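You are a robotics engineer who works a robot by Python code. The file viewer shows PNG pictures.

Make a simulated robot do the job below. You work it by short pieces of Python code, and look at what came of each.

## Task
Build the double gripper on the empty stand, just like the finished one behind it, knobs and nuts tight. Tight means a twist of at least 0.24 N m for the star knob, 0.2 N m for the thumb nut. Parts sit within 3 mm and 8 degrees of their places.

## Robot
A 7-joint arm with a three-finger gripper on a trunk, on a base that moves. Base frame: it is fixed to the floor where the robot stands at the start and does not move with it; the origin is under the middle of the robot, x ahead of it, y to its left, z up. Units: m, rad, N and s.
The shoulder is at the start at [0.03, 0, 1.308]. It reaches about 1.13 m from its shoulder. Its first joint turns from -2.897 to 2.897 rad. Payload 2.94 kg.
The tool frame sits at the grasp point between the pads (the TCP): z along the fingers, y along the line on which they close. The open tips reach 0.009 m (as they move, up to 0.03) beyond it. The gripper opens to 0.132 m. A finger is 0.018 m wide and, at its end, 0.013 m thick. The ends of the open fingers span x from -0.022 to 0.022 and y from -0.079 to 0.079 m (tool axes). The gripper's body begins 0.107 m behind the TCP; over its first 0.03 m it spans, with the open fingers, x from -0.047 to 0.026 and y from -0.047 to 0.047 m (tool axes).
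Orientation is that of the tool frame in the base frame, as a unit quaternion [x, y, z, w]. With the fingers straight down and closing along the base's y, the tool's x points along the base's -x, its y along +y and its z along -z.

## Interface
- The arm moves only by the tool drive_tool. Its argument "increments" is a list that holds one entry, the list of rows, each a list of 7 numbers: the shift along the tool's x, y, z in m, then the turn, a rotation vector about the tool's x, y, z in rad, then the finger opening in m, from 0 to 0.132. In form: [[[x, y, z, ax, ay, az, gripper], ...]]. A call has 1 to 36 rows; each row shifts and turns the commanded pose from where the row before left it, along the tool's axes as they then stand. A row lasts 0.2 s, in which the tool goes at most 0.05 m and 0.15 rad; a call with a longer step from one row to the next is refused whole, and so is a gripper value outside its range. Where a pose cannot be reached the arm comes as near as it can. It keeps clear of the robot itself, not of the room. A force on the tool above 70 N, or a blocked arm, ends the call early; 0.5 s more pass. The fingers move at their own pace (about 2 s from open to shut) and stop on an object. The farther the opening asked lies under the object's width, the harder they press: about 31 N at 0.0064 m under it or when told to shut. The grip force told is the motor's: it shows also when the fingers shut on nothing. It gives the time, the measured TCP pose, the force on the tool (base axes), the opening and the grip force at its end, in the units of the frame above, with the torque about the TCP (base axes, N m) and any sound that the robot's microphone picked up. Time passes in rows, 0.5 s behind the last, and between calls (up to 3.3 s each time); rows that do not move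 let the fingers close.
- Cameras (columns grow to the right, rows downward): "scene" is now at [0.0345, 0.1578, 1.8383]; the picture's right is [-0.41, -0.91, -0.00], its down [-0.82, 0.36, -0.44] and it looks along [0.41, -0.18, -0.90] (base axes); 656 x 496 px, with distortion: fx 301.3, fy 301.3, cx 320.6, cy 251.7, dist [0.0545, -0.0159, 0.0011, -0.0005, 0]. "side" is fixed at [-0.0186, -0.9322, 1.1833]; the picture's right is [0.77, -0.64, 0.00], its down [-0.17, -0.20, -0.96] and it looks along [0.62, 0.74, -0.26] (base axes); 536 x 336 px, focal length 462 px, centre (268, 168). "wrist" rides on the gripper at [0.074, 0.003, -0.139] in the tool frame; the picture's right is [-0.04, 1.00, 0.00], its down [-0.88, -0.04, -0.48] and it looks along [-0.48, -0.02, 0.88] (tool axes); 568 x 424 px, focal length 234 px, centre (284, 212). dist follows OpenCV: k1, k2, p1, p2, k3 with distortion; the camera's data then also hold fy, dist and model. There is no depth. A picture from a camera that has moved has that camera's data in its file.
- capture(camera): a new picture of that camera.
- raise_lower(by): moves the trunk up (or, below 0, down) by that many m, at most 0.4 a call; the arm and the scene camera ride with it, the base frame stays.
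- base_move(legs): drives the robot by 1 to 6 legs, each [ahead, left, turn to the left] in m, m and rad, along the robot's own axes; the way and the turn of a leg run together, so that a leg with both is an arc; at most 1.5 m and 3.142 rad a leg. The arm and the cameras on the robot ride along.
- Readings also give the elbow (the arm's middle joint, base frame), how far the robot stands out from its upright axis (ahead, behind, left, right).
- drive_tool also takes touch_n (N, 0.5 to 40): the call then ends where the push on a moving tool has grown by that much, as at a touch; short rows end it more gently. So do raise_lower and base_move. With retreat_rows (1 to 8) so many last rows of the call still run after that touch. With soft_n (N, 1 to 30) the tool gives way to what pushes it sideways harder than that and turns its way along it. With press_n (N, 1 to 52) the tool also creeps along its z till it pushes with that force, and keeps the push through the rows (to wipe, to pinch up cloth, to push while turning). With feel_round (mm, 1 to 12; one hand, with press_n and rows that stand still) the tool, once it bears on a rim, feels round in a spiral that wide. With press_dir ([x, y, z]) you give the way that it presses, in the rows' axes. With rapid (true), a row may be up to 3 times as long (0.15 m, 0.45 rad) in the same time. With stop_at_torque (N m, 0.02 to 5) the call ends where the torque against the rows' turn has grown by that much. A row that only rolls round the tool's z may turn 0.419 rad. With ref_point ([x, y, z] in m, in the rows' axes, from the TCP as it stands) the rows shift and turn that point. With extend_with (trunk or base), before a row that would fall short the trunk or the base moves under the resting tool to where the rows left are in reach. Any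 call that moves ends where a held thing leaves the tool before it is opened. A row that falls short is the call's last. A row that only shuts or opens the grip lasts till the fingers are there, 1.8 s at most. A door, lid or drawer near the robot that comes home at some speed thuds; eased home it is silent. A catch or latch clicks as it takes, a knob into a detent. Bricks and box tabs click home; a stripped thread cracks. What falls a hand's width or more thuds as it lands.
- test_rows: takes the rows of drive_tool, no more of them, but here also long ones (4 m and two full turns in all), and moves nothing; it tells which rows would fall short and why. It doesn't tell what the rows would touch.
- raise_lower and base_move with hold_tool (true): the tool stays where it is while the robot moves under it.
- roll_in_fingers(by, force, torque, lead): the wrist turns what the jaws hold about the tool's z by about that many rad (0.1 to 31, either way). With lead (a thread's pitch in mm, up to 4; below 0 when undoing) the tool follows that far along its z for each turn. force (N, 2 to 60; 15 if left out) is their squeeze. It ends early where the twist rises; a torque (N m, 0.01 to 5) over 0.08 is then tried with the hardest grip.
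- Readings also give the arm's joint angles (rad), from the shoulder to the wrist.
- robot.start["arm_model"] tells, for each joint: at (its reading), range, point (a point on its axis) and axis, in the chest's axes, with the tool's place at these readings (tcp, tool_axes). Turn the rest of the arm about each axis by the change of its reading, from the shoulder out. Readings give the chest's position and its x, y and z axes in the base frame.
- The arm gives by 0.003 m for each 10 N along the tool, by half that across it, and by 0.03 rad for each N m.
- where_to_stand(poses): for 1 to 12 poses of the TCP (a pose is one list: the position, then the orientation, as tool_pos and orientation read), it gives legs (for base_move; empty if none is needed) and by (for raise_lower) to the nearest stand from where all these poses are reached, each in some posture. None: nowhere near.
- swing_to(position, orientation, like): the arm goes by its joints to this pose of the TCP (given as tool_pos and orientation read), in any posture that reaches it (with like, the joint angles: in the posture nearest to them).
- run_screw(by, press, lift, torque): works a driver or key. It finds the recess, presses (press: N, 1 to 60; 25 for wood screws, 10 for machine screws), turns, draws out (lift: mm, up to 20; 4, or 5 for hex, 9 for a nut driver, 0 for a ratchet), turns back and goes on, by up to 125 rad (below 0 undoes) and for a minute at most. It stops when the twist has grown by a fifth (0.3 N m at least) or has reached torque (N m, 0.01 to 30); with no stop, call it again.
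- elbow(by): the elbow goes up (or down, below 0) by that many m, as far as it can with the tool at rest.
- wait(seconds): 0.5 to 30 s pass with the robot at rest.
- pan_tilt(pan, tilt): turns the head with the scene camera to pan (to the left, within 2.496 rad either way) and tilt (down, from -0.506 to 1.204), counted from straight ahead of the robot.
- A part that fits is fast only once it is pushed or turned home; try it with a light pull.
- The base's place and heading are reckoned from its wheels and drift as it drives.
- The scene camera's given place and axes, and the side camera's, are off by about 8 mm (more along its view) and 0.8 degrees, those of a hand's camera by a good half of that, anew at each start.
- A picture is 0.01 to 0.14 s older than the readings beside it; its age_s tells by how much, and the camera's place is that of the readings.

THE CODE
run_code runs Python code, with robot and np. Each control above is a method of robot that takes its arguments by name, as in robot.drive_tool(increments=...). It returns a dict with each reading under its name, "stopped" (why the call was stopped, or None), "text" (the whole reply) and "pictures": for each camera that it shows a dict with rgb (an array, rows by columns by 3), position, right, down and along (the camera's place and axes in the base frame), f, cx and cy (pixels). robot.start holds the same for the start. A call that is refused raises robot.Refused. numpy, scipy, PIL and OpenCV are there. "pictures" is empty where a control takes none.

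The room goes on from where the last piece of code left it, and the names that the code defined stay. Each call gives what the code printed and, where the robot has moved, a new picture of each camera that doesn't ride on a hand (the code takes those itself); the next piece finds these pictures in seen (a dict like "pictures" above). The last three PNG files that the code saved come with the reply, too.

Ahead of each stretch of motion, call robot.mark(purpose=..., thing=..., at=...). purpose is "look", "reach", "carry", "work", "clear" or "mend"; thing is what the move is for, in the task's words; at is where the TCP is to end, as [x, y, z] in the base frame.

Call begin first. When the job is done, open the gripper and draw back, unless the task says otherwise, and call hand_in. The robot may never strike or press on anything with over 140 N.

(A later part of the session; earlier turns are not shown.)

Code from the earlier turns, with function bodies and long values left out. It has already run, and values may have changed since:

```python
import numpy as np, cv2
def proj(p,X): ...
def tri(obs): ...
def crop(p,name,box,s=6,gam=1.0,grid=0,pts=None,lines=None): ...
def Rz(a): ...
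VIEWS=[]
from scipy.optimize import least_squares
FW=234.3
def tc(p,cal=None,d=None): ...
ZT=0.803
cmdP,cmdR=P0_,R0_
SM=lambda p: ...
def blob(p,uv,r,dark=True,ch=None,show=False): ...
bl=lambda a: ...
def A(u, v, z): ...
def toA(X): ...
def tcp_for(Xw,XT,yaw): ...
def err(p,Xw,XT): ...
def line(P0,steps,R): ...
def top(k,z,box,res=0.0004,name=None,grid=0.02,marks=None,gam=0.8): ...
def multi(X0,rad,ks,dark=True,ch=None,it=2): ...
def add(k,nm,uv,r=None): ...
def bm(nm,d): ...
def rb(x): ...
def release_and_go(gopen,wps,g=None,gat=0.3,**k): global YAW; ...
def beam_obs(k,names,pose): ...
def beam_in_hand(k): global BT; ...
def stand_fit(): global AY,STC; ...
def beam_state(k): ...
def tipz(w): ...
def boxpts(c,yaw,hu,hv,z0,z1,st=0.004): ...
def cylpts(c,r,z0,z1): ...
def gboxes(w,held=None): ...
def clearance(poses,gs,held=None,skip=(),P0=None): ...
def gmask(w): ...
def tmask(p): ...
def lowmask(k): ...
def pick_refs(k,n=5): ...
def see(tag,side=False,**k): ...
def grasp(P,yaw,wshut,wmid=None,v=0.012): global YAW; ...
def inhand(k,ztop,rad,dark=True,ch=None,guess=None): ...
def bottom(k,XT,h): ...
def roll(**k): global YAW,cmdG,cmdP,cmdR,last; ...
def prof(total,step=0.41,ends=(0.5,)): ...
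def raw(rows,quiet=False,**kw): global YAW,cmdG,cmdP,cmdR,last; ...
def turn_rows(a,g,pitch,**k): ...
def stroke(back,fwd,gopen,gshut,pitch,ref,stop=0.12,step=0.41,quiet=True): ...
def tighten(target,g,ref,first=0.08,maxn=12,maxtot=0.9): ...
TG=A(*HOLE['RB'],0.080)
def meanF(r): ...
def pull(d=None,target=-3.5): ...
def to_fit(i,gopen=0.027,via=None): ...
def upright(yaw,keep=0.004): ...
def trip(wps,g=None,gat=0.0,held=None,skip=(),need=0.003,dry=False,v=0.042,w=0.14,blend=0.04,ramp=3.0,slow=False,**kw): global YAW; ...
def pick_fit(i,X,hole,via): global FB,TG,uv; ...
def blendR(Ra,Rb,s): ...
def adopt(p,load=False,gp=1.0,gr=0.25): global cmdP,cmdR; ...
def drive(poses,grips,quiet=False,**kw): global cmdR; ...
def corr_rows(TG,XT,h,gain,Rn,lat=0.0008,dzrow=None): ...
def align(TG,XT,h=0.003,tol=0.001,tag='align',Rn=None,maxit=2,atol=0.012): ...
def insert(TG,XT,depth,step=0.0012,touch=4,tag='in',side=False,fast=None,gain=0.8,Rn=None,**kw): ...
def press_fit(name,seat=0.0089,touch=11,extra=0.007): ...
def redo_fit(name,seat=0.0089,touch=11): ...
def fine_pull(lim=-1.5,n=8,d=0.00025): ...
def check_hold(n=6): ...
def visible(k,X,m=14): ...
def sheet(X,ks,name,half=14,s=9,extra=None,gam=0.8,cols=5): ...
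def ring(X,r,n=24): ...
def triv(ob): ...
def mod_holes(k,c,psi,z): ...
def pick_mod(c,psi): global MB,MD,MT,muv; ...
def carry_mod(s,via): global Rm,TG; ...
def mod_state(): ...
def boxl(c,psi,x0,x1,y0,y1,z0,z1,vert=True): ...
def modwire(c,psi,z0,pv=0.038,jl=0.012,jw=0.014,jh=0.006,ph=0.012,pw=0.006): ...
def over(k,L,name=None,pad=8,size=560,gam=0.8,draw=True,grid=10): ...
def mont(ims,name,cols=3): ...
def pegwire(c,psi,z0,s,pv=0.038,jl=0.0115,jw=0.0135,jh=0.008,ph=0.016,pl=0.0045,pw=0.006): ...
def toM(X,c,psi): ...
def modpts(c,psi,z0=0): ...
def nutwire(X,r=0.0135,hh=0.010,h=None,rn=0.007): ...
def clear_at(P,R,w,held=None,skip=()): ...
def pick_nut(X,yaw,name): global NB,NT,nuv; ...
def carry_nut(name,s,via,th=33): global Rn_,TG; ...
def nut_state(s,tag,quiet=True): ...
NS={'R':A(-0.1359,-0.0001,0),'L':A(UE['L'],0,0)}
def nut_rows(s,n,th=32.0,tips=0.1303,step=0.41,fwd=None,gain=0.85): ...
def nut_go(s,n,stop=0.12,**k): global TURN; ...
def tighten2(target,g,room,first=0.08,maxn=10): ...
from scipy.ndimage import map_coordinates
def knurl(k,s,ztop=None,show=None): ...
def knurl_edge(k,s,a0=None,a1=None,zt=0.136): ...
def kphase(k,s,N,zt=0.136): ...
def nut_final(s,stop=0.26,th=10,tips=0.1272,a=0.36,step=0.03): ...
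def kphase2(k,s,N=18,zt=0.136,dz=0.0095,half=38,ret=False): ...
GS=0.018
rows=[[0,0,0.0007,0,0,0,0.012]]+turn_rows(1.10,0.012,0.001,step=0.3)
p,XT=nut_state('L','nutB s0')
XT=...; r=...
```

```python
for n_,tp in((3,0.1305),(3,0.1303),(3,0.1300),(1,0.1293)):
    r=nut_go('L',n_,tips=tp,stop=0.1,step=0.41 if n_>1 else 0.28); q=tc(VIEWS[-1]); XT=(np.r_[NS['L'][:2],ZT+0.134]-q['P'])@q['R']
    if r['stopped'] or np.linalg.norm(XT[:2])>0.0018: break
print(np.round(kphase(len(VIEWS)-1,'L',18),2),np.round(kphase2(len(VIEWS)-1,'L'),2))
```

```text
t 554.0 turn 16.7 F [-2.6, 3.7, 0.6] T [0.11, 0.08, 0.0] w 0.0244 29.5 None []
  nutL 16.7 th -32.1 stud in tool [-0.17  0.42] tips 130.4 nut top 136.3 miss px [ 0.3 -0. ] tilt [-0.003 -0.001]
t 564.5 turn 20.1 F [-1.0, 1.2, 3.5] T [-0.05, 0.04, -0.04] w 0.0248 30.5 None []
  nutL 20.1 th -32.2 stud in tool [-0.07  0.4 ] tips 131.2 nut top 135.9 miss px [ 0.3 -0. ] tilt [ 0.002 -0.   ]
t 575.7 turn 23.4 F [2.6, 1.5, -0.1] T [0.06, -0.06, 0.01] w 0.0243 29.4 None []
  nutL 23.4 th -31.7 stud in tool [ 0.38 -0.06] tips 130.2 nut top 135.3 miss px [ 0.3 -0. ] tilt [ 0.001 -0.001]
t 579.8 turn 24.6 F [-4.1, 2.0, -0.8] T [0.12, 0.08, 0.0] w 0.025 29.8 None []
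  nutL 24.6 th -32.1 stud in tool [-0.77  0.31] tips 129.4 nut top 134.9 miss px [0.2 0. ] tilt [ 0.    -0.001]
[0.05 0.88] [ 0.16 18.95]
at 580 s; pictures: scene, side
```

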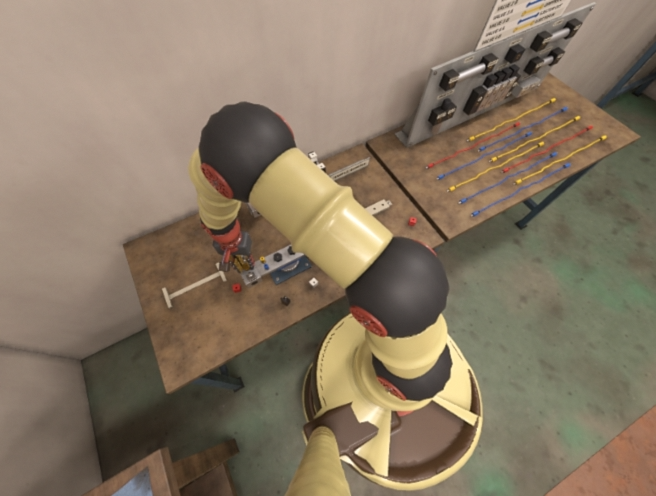

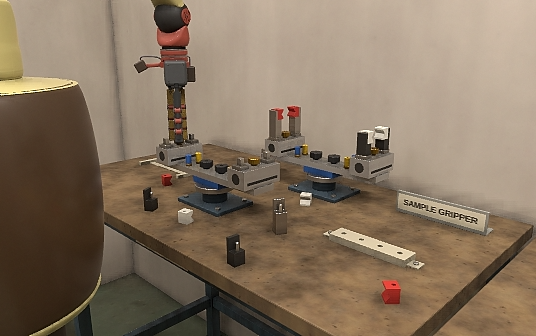

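```python
rows,_=nut_rows('L',1,tips=0.1284,gain=1.0); i=[j for j,w in enumerate(rows) if w[6]==GS][0]; rows=rows[:i]
rows+=[[0,0,0,0,0,0,0.0]]+[[0,0,0,0,0,d,0.0] for d in [0.1,0.16,0.11,0.06]+[0.036]*19]
print(np.round(rows[:7],4),len(rows))
r=raw(rows,stop_at_torque=0.28)
p,XT=nut_state('L','nutL final'); print(np.round(kphase(len(VIEWS)-1,'L',18),2),np.round(kphase2(len(VIEWS)-1,'L'),2))
crop(VIEWS[-1],'a.png',(210,110,360,260),6,0.8,10)
```

```text
[[ 0.      0.      0.      0.      0.      0.      0.032 ]
 [ 0.      0.      0.0012  0.      0.     -0.14    0.032 ]
 [ 0.      0.      0.      0.      0.     -0.4042  0.032 ]
 [ 0.      0.      0.      0.      0.     -0.4042  0.032 ]
 [ 0.      0.      0.      0.      0.     -0.17    0.032 ]
 [ 0.      0.      0.      0.      0.      0.      0.    ]
 [ 0.      0.      0.      0.      0.      0.1     0.    ]] 29
t 587.9 pos [0.5502 0.083  0.9571] yaw -10.10 tilt [ 0.0018 -0.0022] F [-1.2, -1.8, 0.0] T [0.0, -0.04, -0.12] w 0.0243 gf 30.5 stop stopped in row 23: the torque grew by the amount asked; the commanded pose is now the measured one
   cmd-meas mm [0. 0. 0.] rot [0. 0. 0.] j [-0.461, 0.377, 0.717, 1.593, -0.009, 0.449, 0.642] chest [0.0537, -0.146, 1.3065]
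   > joints allow a turn about the tool's z of: [2.269, -3.491]
   > stopped in row 23: the torque grew by the amount asked; the commanded pose is now the measured one
  nutL final th -15.0 stud in tool [0.36 0.4 ] tips 128.6 nut top 135.0 miss px [ 0.5 -0. ] tilt [ 0.004 -0.003]
[ 0.06 18.91] [0.19 0.45]
at 588 s; pictures: scene, side, a.png
```

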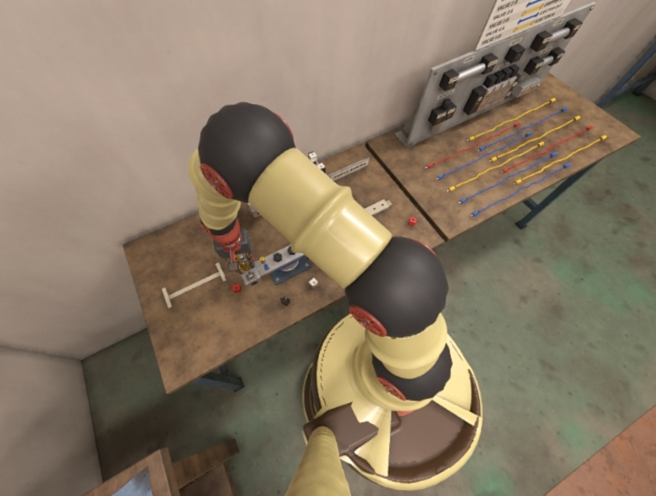

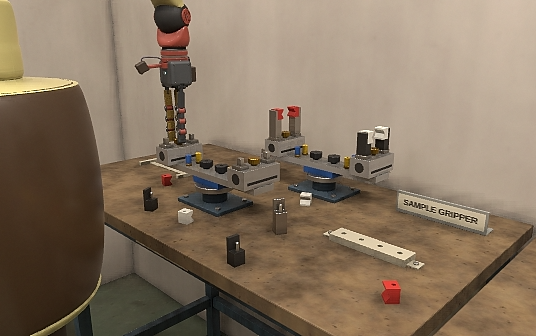

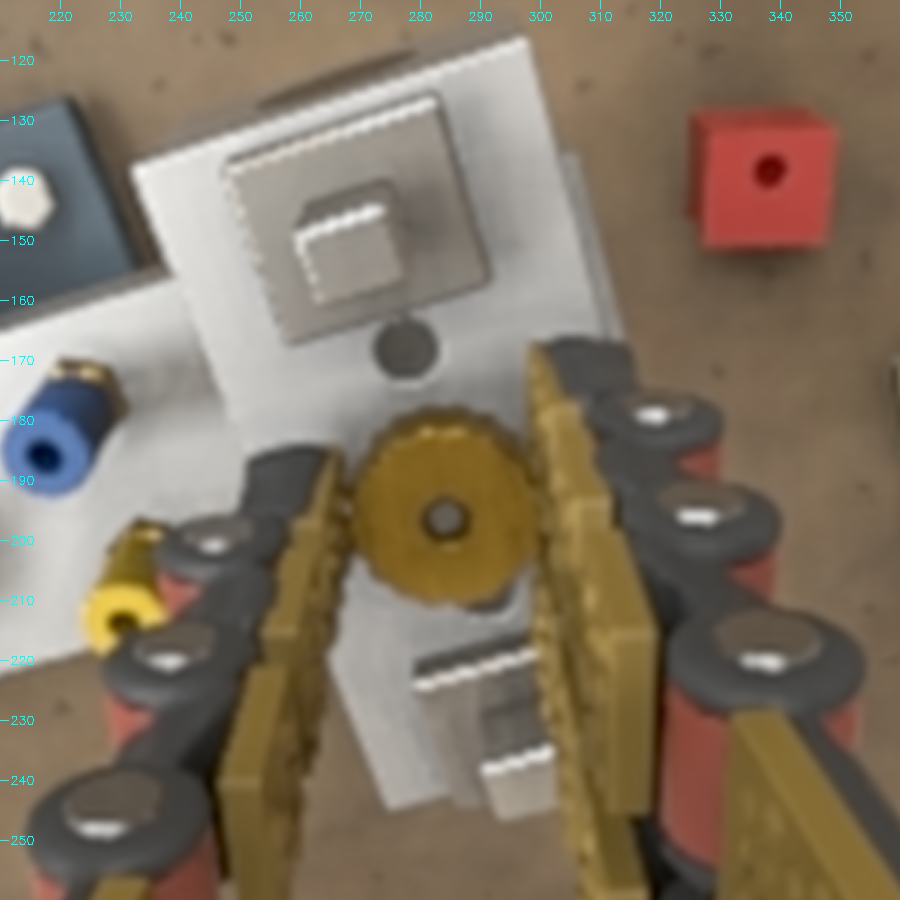

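```python
print(tighten2(0.25,0.0,0.2,first=0.11,maxn=2))
p,XT=nut_state('L','nutL tight'); print(np.round(kphase(len(VIEWS)-1,'L',18),2),np.round(kphase2(len(VIEWS)-1,'L'),2))
```

```text
turn 0.110 th -20.36 T [-0.04, 0.02, 0.18] F [-0.1, -0.9, 2.1] 0.0249 None []
turn 0.155 th -23.14 T [0.07, -0.05, 0.23] F [-1.5, 0.1, 0.5] 0.0244 None []
None
  nutL tight th -23.0 stud in tool [0.21 0.44] tips 128.6 nut top 135.1 miss px [ 0.3 -0. ] tilt [ 0.003 -0.004]
[ 0.05 14.67] [ 0.15 15.29]
at 590 s; pictures: scene, side
```

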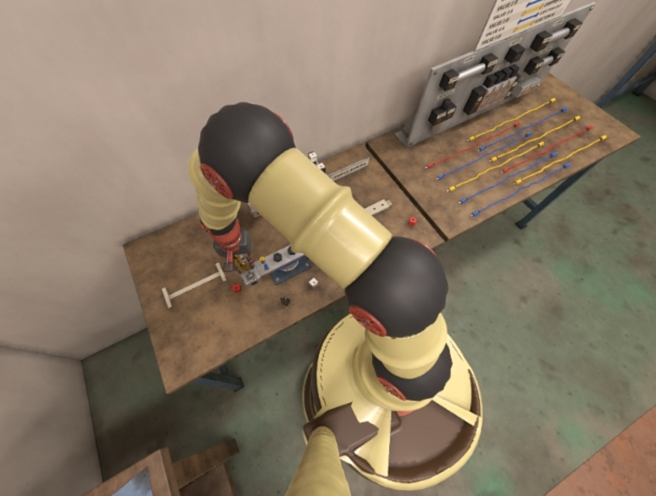

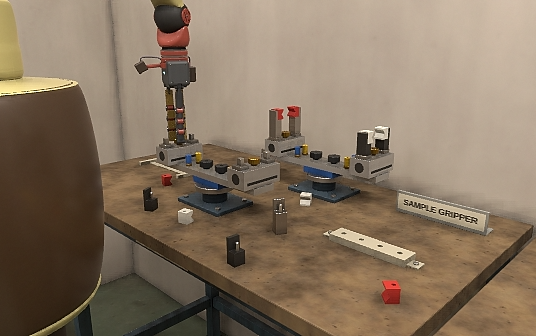

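```python
r=raw([[0,0,0,0,0,0.06,0.0]]*2,stop_at_torque=0.5)
p,XT=nut_state('L','nutL tight2'); print(np.round(kphase(len(VIEWS)-1,'L',18),2),np.round(kphase2(len(VIEWS)-1,'L'),2))
```

```text
t 590.8 pos [0.5488 0.0847 0.9567] yaw -25.54 tilt [0.0063 0.0006] F [-3.2, 2.6, 0.2] T [0.16, 0.06, 0.17] w 0.0244 gf 31.0 stop None
   cmd-meas mm [0. 0. 0.] rot [0. 0. 0.] j [-0.459, 0.374, 0.719, 1.595, -0.005, 0.445, 0.908] chest [0.0537, -0.1454, 1.3066]
   > joints allow a turn about the tool's z of: [2.094, -3.84]
  nutL tight2 th -30.2 stud in tool [-0.11  0.4 ] tips 128.7 nut top 135.3 miss px [ 0.3 -0. ] tilt [ 0.007 -0.001]
[ 0.05 14.02] [ 0.14 14.54]
at 591 s; pictures: scene, side
```

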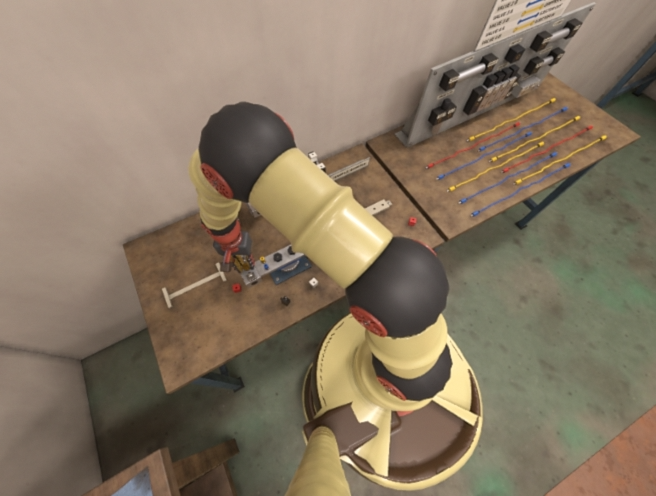

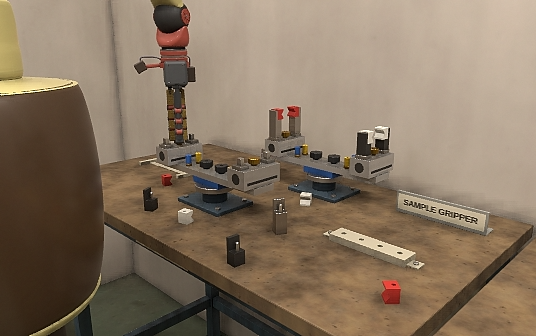

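```python
FG={'blk1':np.array([0.428,0.008,ZT+0.035]),'blk2':np.array([0.424,-0.326,ZT+0.035]),'st1':np.array([0.566,-0.272,ZT+0.055]),'st2':np.array([0.797,0.088,ZT+0.055])}
def vlist(X,m=22):
    out=[]
    for k in range(len(VIEWS)):
        if visible(k,X,m) is not None:
            d=tc(VIEWS[k])['position']-X; out.append((k,int(np.linalg.norm(d)*1e3),int(np.degrees(np.arctan2(d[1],d[0]))),int(np.degrees(np.arctan2(np.hypot(*d[:2]),d[2])))))
    return out
def thin(L):
    o=[]
    for a in sorted(L,key=lambda a:a[1]):
        if all(abs(a[2]-b[2])+abs(a[3]-b[3])+abs(a[1]-b[1])/8>9 for b in o): o.append(a)
    return o
for n_,X in FG.items(): print(n_,thin(vlist(X)))
```

```text
blk1 [(22, 149, 120, 14), (21, 169, 115, 11), (64, 230, -13, 11), (27, 235, 121, 44), (84, 264, 58, 19), (34, 273, 15, 35), (72, 286, -71, 37), (119, 287, 63, 21), (40, 291, -63, 39), (81, 331, 80, 62), (89, 369, -70, 42)]
blk2 [(87, 154, 162, 17), (105, 315, 63, 32), (25, 408, 70, 56), (2, 409, -73, 31)]
st1 [(37, 199, -91, 45), (38, 226, -91, 39), (60, 230, -88, 52), (79, 240, 130, 27), (44, 241, 115, 31), (72, 249, 126, 34), (89, 260, 140, 15), (105, 273, 125, 25), (90, 282, 117, 27), (8, 286, 121, 16), (76, 294, 130, 21), (11, 311, 109, 48), (9, 334, 108, 40), (35, 366, 102, 55), (2, 426, -107, 39), (120, 465, 102, 57)]
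st2 [(14, 210, -132, 54), (30, 355, -139, 51), (19, 364, -138, 58), (35, 367, -167, 56), (23, 407, -134, 56), (82, 424, -179, 49), (105, 468, -138, 58)]
at 591 s; pictures: none, as the robot has not moved
```

```python
def look_at(X,ks,name,rad=0.034,cols=3,size=560,gam=0.6,L=None):
    ims=[]
    for k in ks:
        q=tc(VIEWS[k]); uv=proj(q,X)[0]; h=int(rad*FW/((X-q['position'])@q['along']))+2; c=np.round(uv).astype(int)
        im=crop(VIEWS[k],None,(c[0]-h,c[1]-h,c[0]+h,c[1]+h),size/(2*h),gam,5 if h<35 else 10,lines=None if L is None else [proj(q,l) for l in L]); im=cv2.resize(im,(size,size)); cv2.putText(im,str(k),(size-50,size-8),0,0.7,(0,255,0),2); ims.append(im)
    mont(ims,name,cols)
look_at(FG['blk1']-[0,0,0.008],[22,21,64,27,34,72],'a.png')
look_at(FG['blk2']-[0,0,0.008],[87,86,105,25,2,102],'b.png')
```

```text
at 591 s; pictures: a.png, b.png
```

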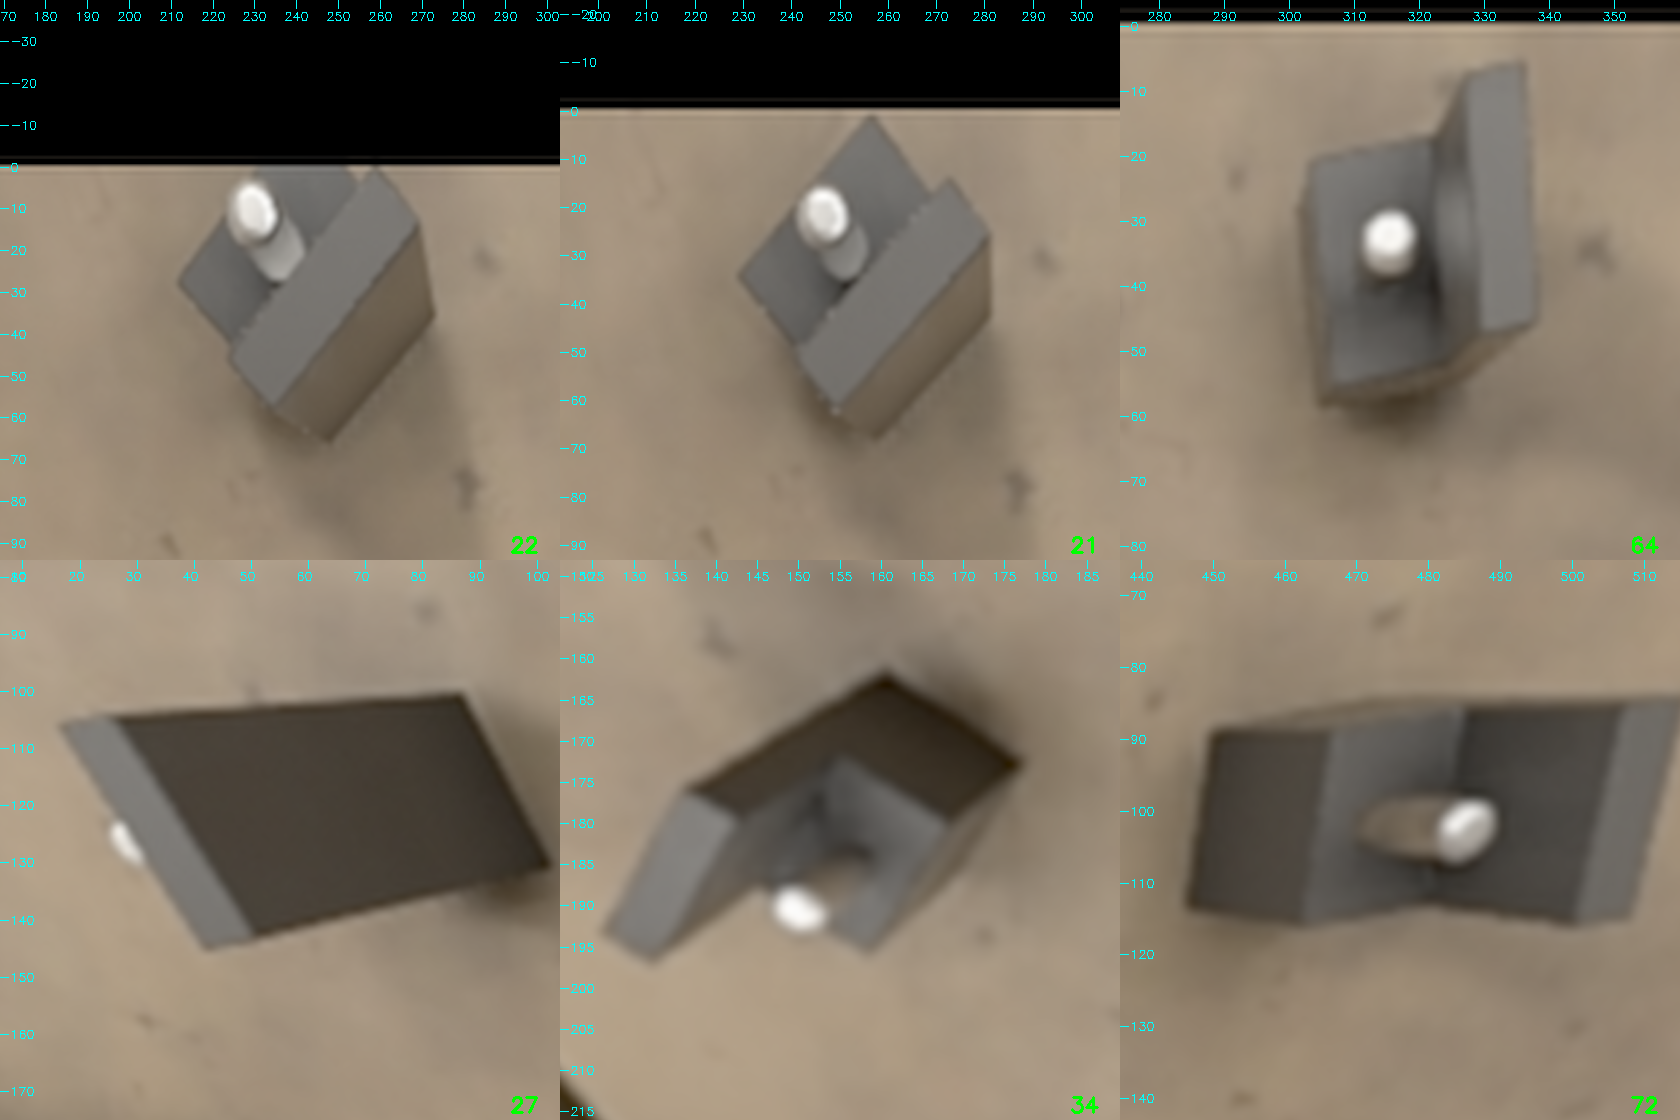

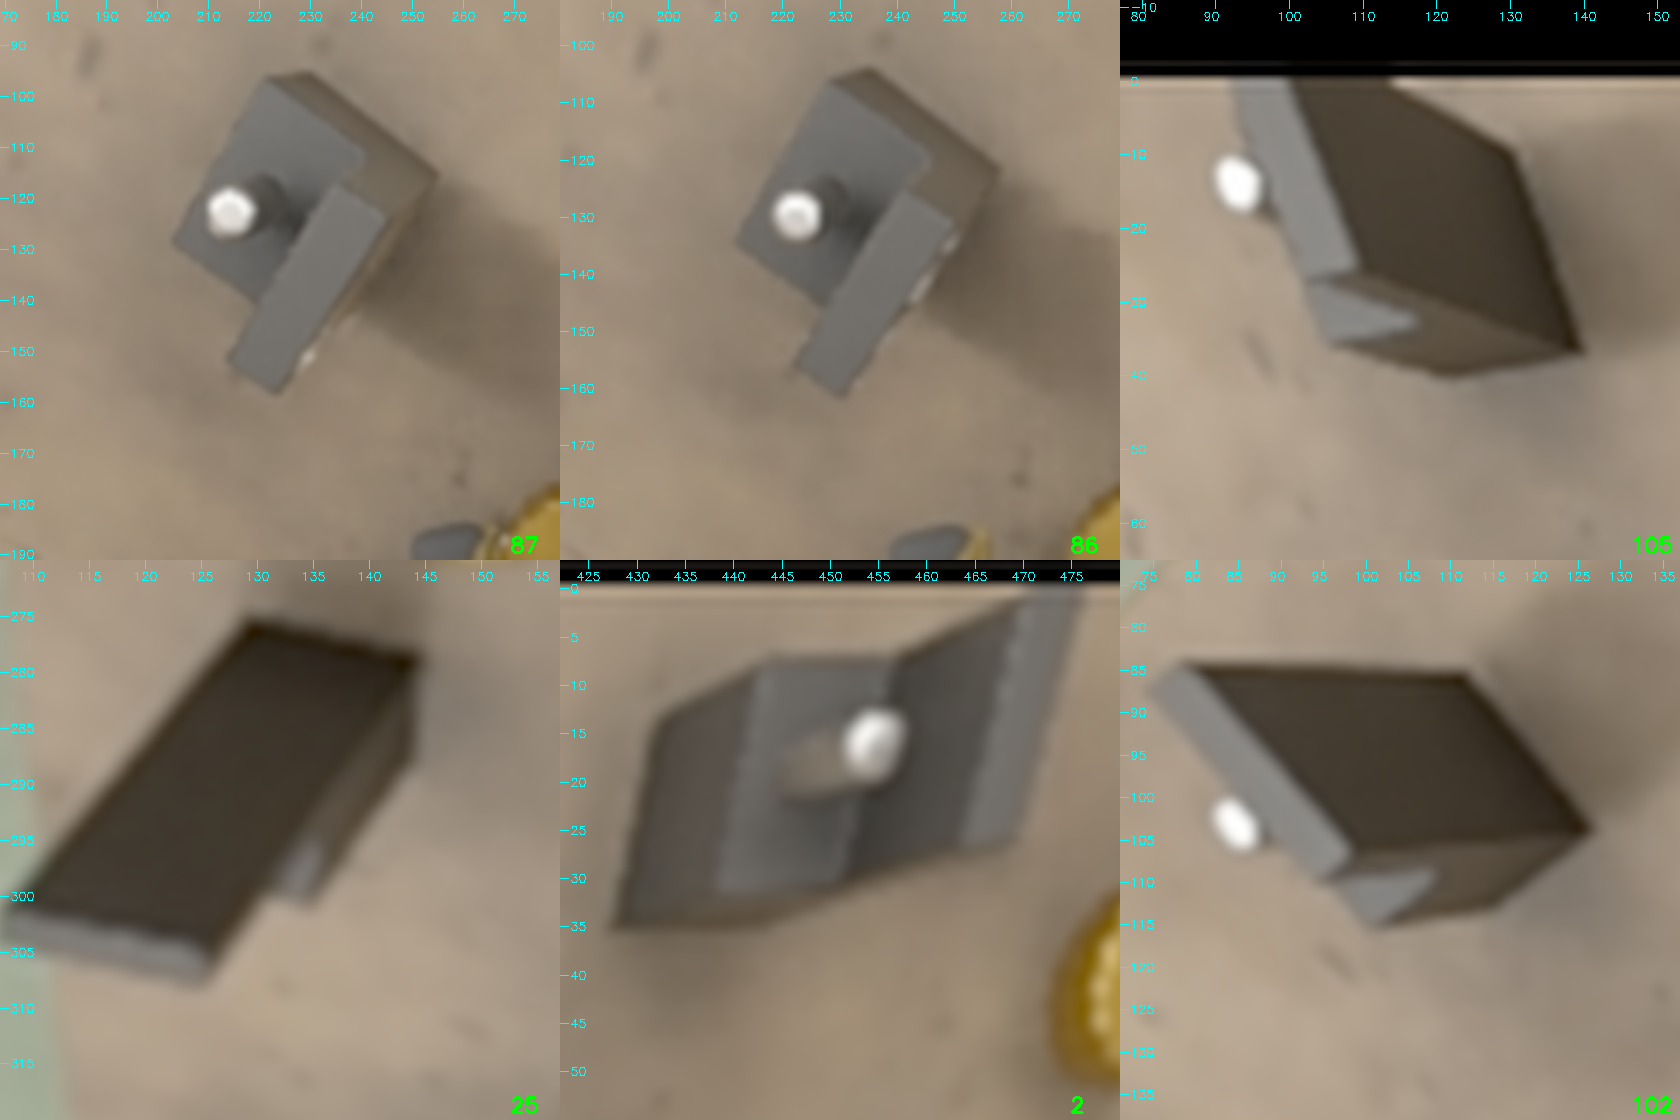

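```python
def tv(ob):
    X,e=tri([(tc(VIEWS[k]),np.array(uv)) for k,uv in ob]); print(X[:2].round(4),'h %.1f'%((X[2]-ZT)*1e3),[list(map(float,x)) for x in e]); return X
pin1=tv([(22,(229.3,10.8)),(21,(246.4,21.5)),(64,(315.3,32.3)),(34,(150.2,190.3)),(72,(485.3,102.6))])
c1=tv([(21,(281,25.5)),(64,(338,45.3)),(34,(136.5,175.7)),(27,(25.3,104.3))])
c2=tv([(21,(249,62.5)),(64,(336.3,5.3)),(34,(126.3,193.2)),(27,(50.3,143.2))])
c3=tv([(21,(272.7,14)),(64,(329.5,47.3)),(34,(142.7,179.8)),(27,(16.8,105.6))])
b1=tv([(21,(256.6,0.7)),(64,(306.5,55.5)),(34,(168,179.8))])
b2=tv([(21,(229,34.2)),(64,(303,20.5)),(34,(158.6,195.7))])
print(np.linalg.norm(c1-c2),np.linalg.norm(c1-c3),np.linalg.norm((c1-b1)[:2]),np.linalg.norm(b1-b2))
pin2=tv([(87,(214.5,122.8)),(86,(222.5,129.8)),(105,(93,13.9)),(2,(454.5,16.2)),(102,(84.6,103))])
look_at(FG['st1']-[0,0,0.015],[79,89,105,44,2,60],'a.png',rad=0.042,gam=0.8)
look_at(FG['st2']-[0,0,0.015],[14,30,35,82,23,13],'b.png',rad=0.045,gam=0.8)
```

```text
[0.4275 0.0046] h 41.3 [[0.0, 0.1], [0.1, 0.1], [-0.1, 0.5], [-0.2, 0.2], [-0.1, -0.1]]
[0.4176 0.016 ] h 43.5 [[-12.7, 17.5], [-2.6, -20.8], [-3.1, 8.2], [20.2, 15.3]]
[0.422  0.0189] h 59.5 [[10.0, -16.1], [4.2, 22.9], [-0.7, -7.1], [-23.4, -10.8]]
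[0.4209 0.0106] h 43.0 [[-12.2, 18.3], [-2.8, -21.1], [-2.8, 7.9], [20.3, 15.5]]
[ 0.4308 -0.0005] h 11.8 [[-10.6, 23.5], [-2.2, -14.0], [0.4, 3.4]]
[ 0.4326 -0.0002] h 44.9 [[4.8, -23.7], [4.1, 16.1], [-3.2, -1.1]]
0.01686137508385839 0.006378728053355025 0.021112951255584666 0.03308382517457977
[ 0.4169 -0.3326] h 41.3 [[-0.2, 0.0], [-0.0, 0.1], [0.2, 0.2], [0.2, -0.5], [0.2, 0.1]]
at 591 s; pictures: a.png, b.png
```

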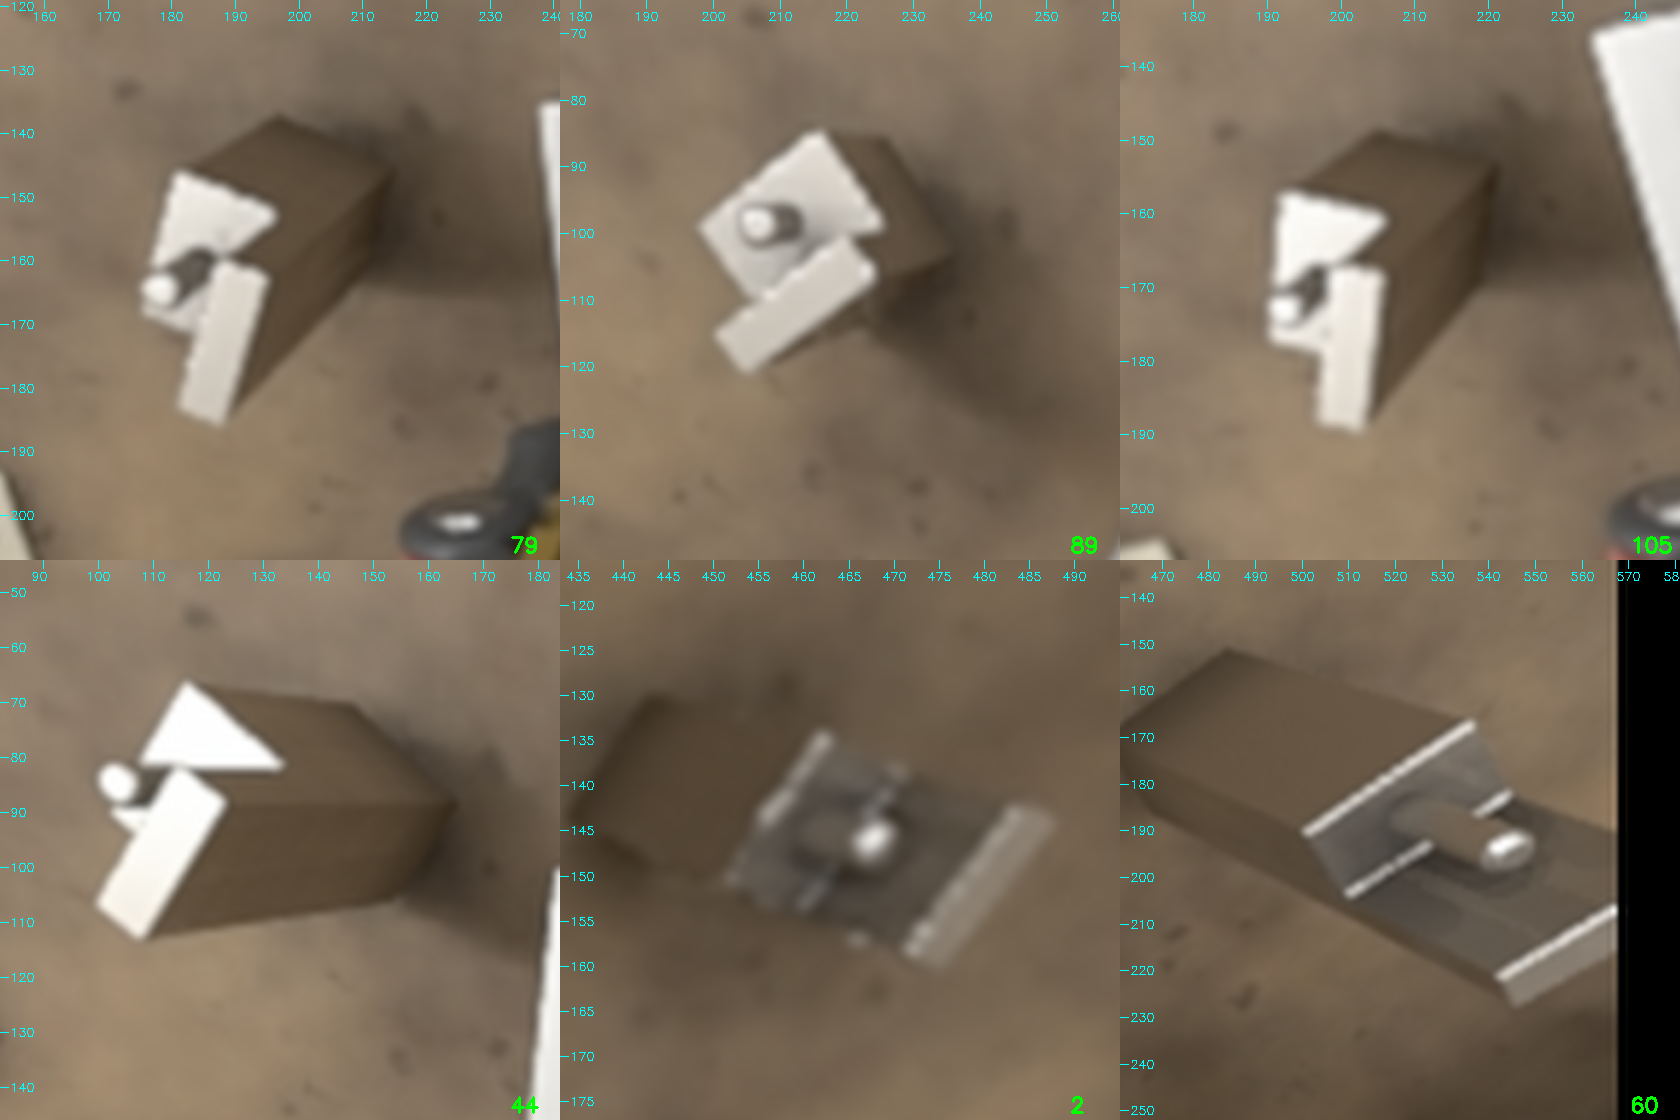

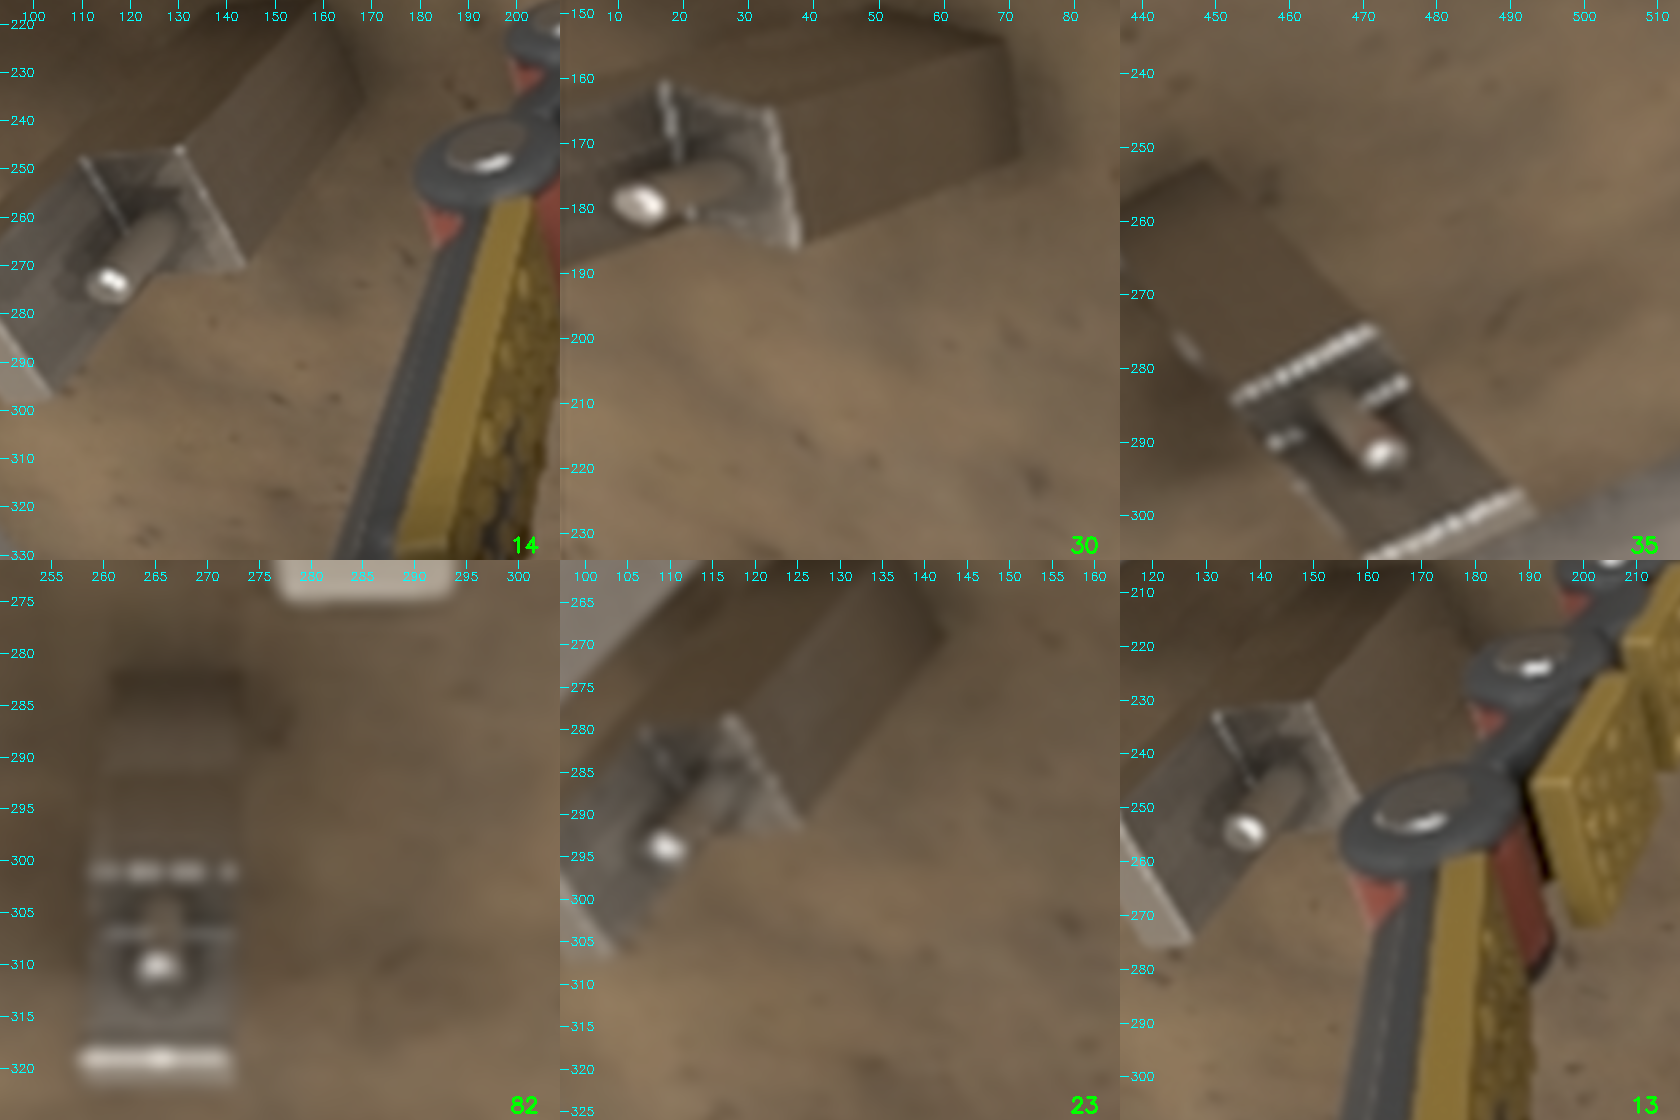

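```python
from scipy.ndimage import gaussian_filter
def prism_edges(poly,b0,b1):
    """poly in (a,z), drawn out along b"""
    E=[]; n=len(poly)
    for i in range(n):
        (a,z),(a2,z2)=poly[i],poly[(i+1)%n]
        E+=[((a,b0,z),(a2,b0,z2)),((a,b1,z),(a2,b1,z2)),((a,b0,z),(a,b1,z))]
    return np.array(E)
def fing_poly(s): D,W,t,h1,h2=s[:5]; return [(-D/2,0),(D/2,0),(D/2,h2),(D/2-t,h2),(D/2-t,h1),(-D/2,h1)]
def fing_model(s): return prism_edges(fing_poly(s),-s[1]/2,s[1]/2),fing_poly(s),s[1]/2
from matplotlib.path import Path as MPath
```

```text
Traceback (most recent call last):
  File "code134", line 11, in <module>
    from matplotlib.path import Path as MPath
ModuleNotFoundError: No module named 'matplotlib'
at 591 s; pictures: none, as the robot has not moved
```

```python
def inpoly(P,poly):
    x,y=P[...,0],P[...,1]; ins=np.zeros(x.shape,bool); n=len(poly)
    for i in range(n):
        (x0,y0),(x1,y1)=poly[i],poly[(i+1)%n]
        if y0!=y1: ins^=((y0>y)!=(y1>y))&(x<(x1-x0)*(y-y0)/(y1-y0)+x0)
    return ins
def seen_pts(Xl,cam_l,poly,hw):
    d=cam_l-Xl; d/=np.linalg.norm(d,axis=1)[:,None]; t=np.arange(0.0008,0.08,0.0007)
    Q=Xl[:,None]+t[None,:,None]*d[:,None]
    return ~(inpoly(Q[...,[0,2]],poly)&(abs(Q[...,1])<hw)).any(1)
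def to_w(Xl,pose,z0=0): return Xl@Rz(np.radians(pose[2])).T+[pose[0],pose[1],ZT+z0]
def edge_obs(q,mask,E,poly,hw,R,T,rng,nper=1.5):
    """edge points of a model at (R,T) in one picture: [edge, s, u, v, nu, nv, w]"""
    cam_l=(q['position']-T)@R; out=[]; f=q['f32']; L=np.log(f+12)
    for j,(a,b) in enumerate(E):
        ua,ub=proj(q,np.array([a,b])@R.T+T); ln=np.linalg.norm(ub-ua)
        if ln<4: continue
        s=np.arange(1.8,ln-1.7,nper)/ln
        if not len(s): continue
        Xl=a+s[:,None]*(b-a); vis=seen_pts(Xl,cam_l,poly,hw); U=proj(q,Xl@R.T+T); nrm=np.array([-(ub-ua)[1],(ub-ua)[0]])/ln
        vis&=(U[:,0]>4)&(U[:,0]<563)&(U[:,1]>4)&(U[:,1]<419)
        if mask is not None: vis&=mask[np.clip(U[:,1].astype(int),0,423),np.clip(U[:,0].astype(int),0,567)]==0
        if not vis.any(): continue
        s,U=s[vis],U[vis]; o=np.arange(-rng-0.5,rng+0.51,0.125); Pn=U[:,None]+o[None,:,None]*nrm
        pr=np.stack([map_coordinates(L[...,c],[Pn[...,1],Pn[...,0]],order=1) for c in range(3)],2)
        g=np.linalg.norm(pr[:,8:]-pr[:,:-8],axis=2); g=gaussian_filter(g,(0.7,2)); oo=o[4:-4]; i=g.argmax(1); gm=g.max(1)
        ok=(i>0)&(i<len(oo)-1)&(gm>0.05)
        for si,u,ii,gg in zip(s[ok],U[ok],i[ok],gm[ok]): out.append([j,si,*(u+oo[ii]*nrm),*nrm,min(gg/0.3,1)])
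    return np.array(out).reshape(-1,7)
def efit(items,shape,model,free=(),rngs=(3,2,1.5,1.2),usemask=True,verbose=True):
    """items: [(pose(x,y,psi), z0, views)]"""
    poses=np.array([it[0] for it in items],float); shape=np.array(shape,float); free=list(free)
    Q={k:tc(VIEWS[k]) for it in items for k in it[2]}; Mk={k:gmask(VIEWS[k]['w']) if usemask else None for k in Q}
    for rng in rngs:
        E,poly,hw=model(shape); obs=[]
        for i,it in enumerate(items):
            for k in it[2]:
                o=edge_obs(Q[k],Mk[k],E,poly,hw,Rz(np.radians(poses[i,2])),np.array([poses[i,0],poses[i,1],ZT+it[1]]),rng)
                if len(o): obs.append((i,k,o))
        def res(x):
            ps=poses+x[:poses.size].reshape(-1,3)*[1e-3,1e-3,1]; sh=shape.copy(); sh[free]+=x[poses.size:]*1e-3; E=model(sh)[0]; r=[]
            for i,k,o in obs:
                j=o[:,0].astype(int); Xl=E[j,0]+o[:,1:2]*(E[j,1]-E[j,0]); U=proj(Q[k],to_w(Xl,ps[i],items[i][1])); r.append(((U-o[:,2:4])*o[:,4:6]).sum(1)*o[:,6])
            return np.concatenate(r)
        s=least_squares(res,np.zeros(poses.size+len(free)),loss='cauchy',f_scale=0.3)
        poses=poses+s.x[:poses.size].reshape(-1,3)*[1e-3,1e-3,1]; shape[free]+=s.x[poses.size:]*1e-3
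    if verbose: print('  n',len(s.fun),'mad %.2f'%np.median(abs(s.fun)),'shape',(shape*1e3).round(2),'poses',[[round(p[0],5),round(p[1],5),round(p[2],2)] for p in poses.tolist()])
    return poses,shape,(abs(s.fun)<0.3).sum()
def wire(model,shape,pose,z0=0,k=None):
    E,poly,hw=model(shape); return [to_w(e,pose,z0) for e in E]
SB=[0.021,0.023,0.006,0.024,0.046]; SS=[0.021,0.023,0.006,0.048,0.070]
def yaw_search(pin,shape,ks,ap=-0.003):
    best=[]
    for y in range(0,360,12):
        c=pin[:2]-ap*np.array([np.cos(np.radians(y)),np.sin(np.radians(y))]); ps,_,n=efit([((c[0],c[1],y),0,ks)],shape,fing_model,rngs=(2.5,1.5),verbose=False); best.append((int(n),ps[0].round(4).tolist()))
    best.sort(reverse=True); print(best[:3]); return best[0][1]
pin3=tv([(79,(178.2,164.5)),(89,(206.4,98.5)),(105,(192.3,173)),(44,(103.5,84.5)),(2,(467.8,146)),(60,(544,194))])
pin4=tv([(14,(115.5,274)),(30,(13.3,179.2)),(35,(472.7,291.7)),(82,(265.2,310.4)),(23,(109.5,294)),(13,(137,254.8))])
P1=yaw_search(pin1,SB,[21,64,34]); P2=yaw_search(pin2,SB,[87,105,2]); P3=yaw_search(pin3,SS,[79,89,44]); P4=yaw_search(pin4,SS,[14,30,35])
```

```text
[ 0.562  -0.2821] h 61.1 [[-0.0, -0.1], [0.0, -0.2], [-0.0, -0.2], [0.1, -0.1], [-0.0, 0.5], [0.1, -0.2]]
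[0.8046 0.0684] h 60.5 [[0.3, -0.1], [0.1, -0.2], [-0.0, -0.0], [0.1, 0.2], [-0.2, 0.2], [0.4, -0.3]]
[(152, [0.4249, 0.0073, 125.5084]), (145, [0.4254, 0.0077, 121.8881]), (108, [0.4287, 0.0071, 45.264])]
[(166, [0.4169, -0.3288, 89.6055]), (163, [0.4169, -0.329, 90.0375]), (103, [0.4169, -0.3354, 271.4193])]
[(189, [0.5637, -0.278, 66.3165]), (184, [0.5638, -0.2779, 66.9005]), (162, [0.5651, -0.2804, 343.0113])]
[(318, [0.8074, 0.0676, 3.4789]), (278, [0.8074, 0.0676, 359.8142]), (267, [0.8074, 0.0679, 4.1366])]
at 591 s; pictures: none, as the robot has not moved
```

```python
SS=[0.021,0.023,0.006,0.044,0.066]
ps,SB,_=efit([(P1,0,[22,21,64,27,34,72,84]),(P2,0,[87,86,105,25,2,102])],SB,fing_model,free=range(5),rngs=(4,3,2,1.5,1.2,1.2)); P1,P2=ps
ps,SS,_=efit([(P3,0,[79,89,105,44,2,60,37,38]),(P4,0,[14,30,35,82,13])],SS,fing_model,free=range(5),rngs=(4,3,2,1.5,1.2,1.2)); P3,P4=ps
for P,pin in((P1,pin1),(P2,pin2),(P3,pin3),(P4,pin4)): print((Rz(np.radians(P[2])).T@(pin-[P[0],P[1],ZT])*1e3).round(2))
mont([over(k,wire(fing_model,s,P),grid=10,gam=0.7,pad=5) for k,s,P in((21,SB,P1),(72,SB,P1),(87,SB,P2),(44,SS,P3),(60,SS,P3),(14,SS,P4))],'a.png')
```

```text
n 1827 mad 0.24 shape [21.48 23.42  6.54 25.9  49.57] poses [[0.4252, 0.00798, 122.55], [0.41696, -0.32859, 90.64]]
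  n 2117 mad 0.17 shape [22.01 23.26  7.19 45.05 69.48] poses [[0.56395, -0.27821, 67.5], [0.80869, 0.06839, 3.34]]
[-4.1  -0.11 41.33]
[-3.96  0.1  41.27]
[-4.36  0.33 61.05]
[-4.08  0.22 60.54]
at 591 s; pictures: a.png
```

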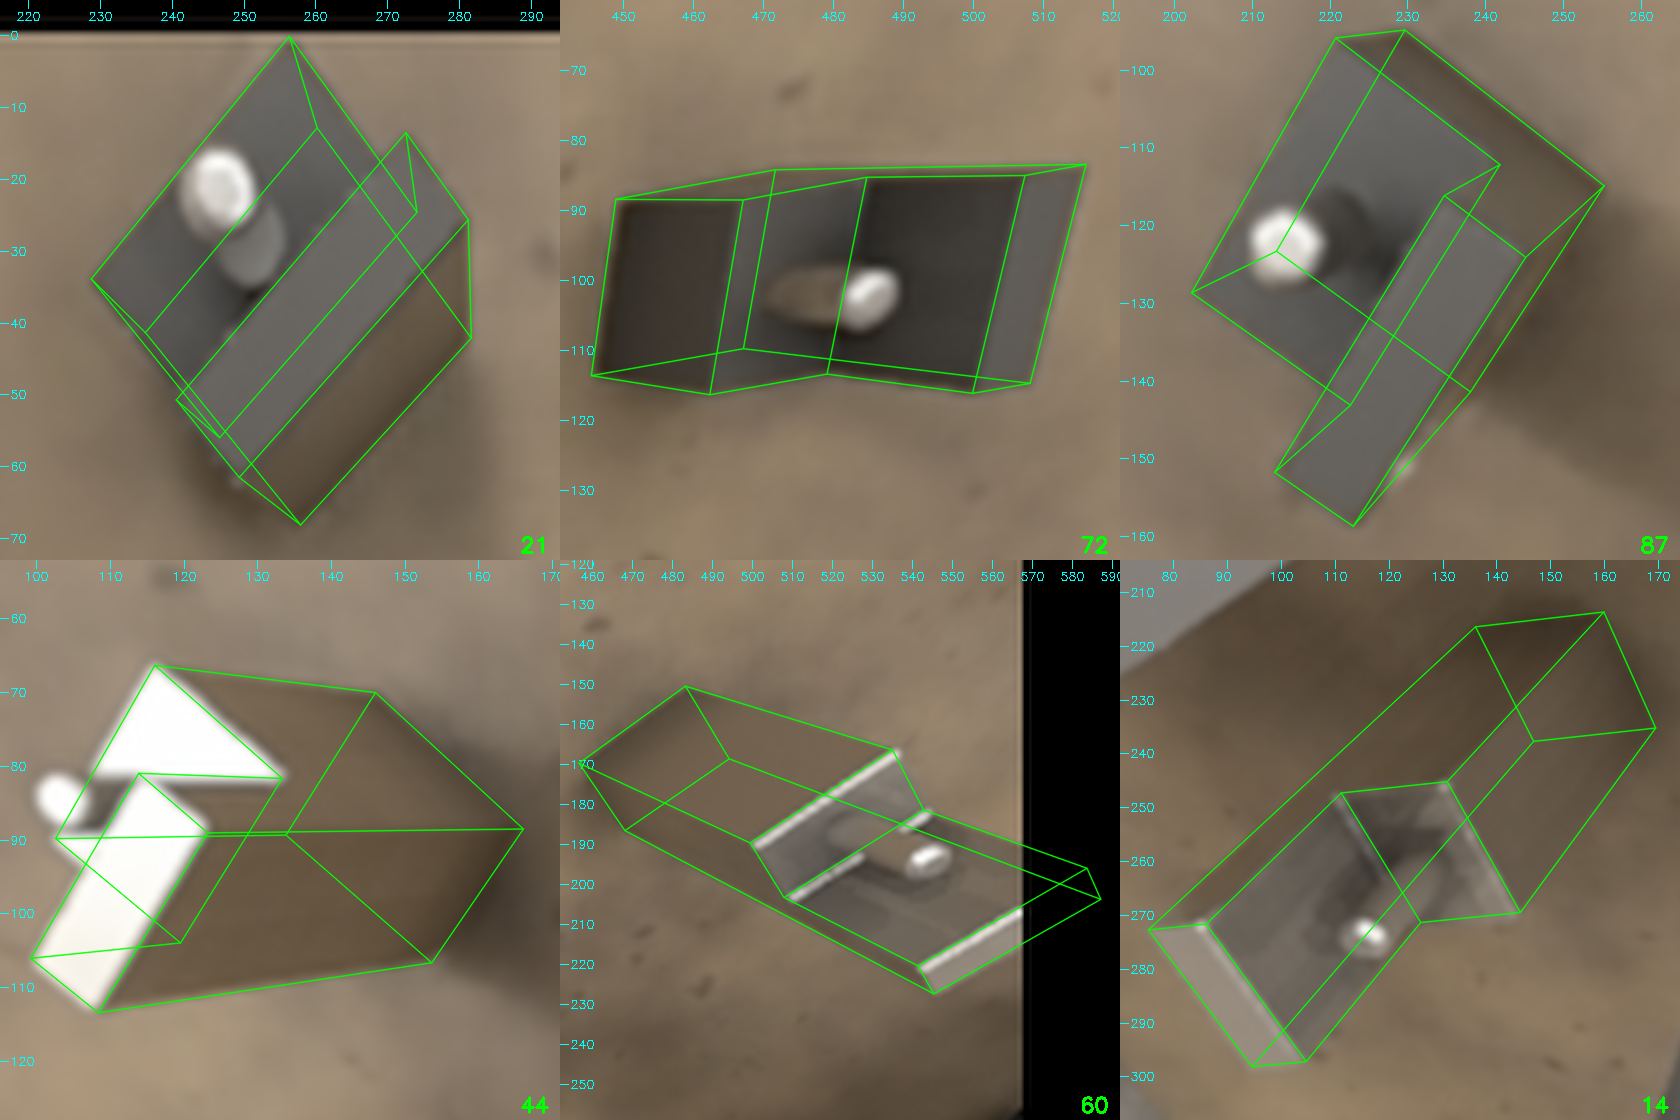

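```python
FP={'blk1':P1,'blk2':P2,'st1':P3,'st2':P4}; FS={'blk1':SB,'blk2':SB,'st1':SS,'st2':SS}
SL=np.array([0.81,-0.02,ZT+0.17]); SR=np.array([0.834,-0.295,ZT+0.155])
print(thin(vlist(SL,15))); print(thin(vlist(SR,15)))
PD={'whF':np.array([0.448,-0.108,ZT+0.015]),'whB':np.array([0.722,-0.192,ZT+0.015]),'red1':np.array([0.532,-0.574,ZT+0.015]),'red2':np.array([0.545,0.150,ZT+0.015])}
for n_,X in PD.items(): print(n_,thin(vlist(X,15)))
```

```text
[]
[]
whF [(12, 220, 53, 17), (72, 254, -54, 14), (19, 256, -4, 26), (45, 257, -37, 17), (10, 268, 54, 14), (79, 270, -60, 20), (24, 276, -22, 25), (26, 280, 47, 29), (35, 283, 68, 29), (32, 284, 6, 28), (15, 290, -8, 24), (9, 300, 41, 12), (103, 303, -56, 17), (85, 319, 81, 37), (89, 321, -61, 25), (83, 354, 81, 32), (80, 457, 86, 62), (1, 736, -119, 53)]
whB [(107, 201, -132, 33), (24, 302, 166, 34), (39, 334, 170, 39), (79, 340, 179, 41), (105, 364, 175, 38), (34, 369, 119, 49), (3, 372, -97, 47), (8, 372, -176, 32), (52, 381, 139, 49), (76, 386, 179, 35), (69, 426, -113, 60), (109, 442, 135, 48), (85, 448, 131, 55), (82, 486, 131, 49)]
red1 [(74, 235, 132, 27), (2, 374, 137, 9), (90, 509, 93, 55), (1, 577, -172, 40), (0, 613, 167, 44)]
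red2 [(22, 240, -140, 46), (85, 272, -136, 20), (35, 279, -110, 28), (54, 291, -106, 32), (121, 295, -155, 13), (12, 297, -105, 45), (64, 299, -115, 34), (119, 299, -145, 16), (11, 324, -106, 40), (82, 330, -136, 17), (19, 352, -86, 49), (9, 366, -102, 36), (40, 394, -96, 51), (76, 463, -98, 47), (89, 478, -94, 52)]
at 591 s; pictures: none, as the robot has not moved
```

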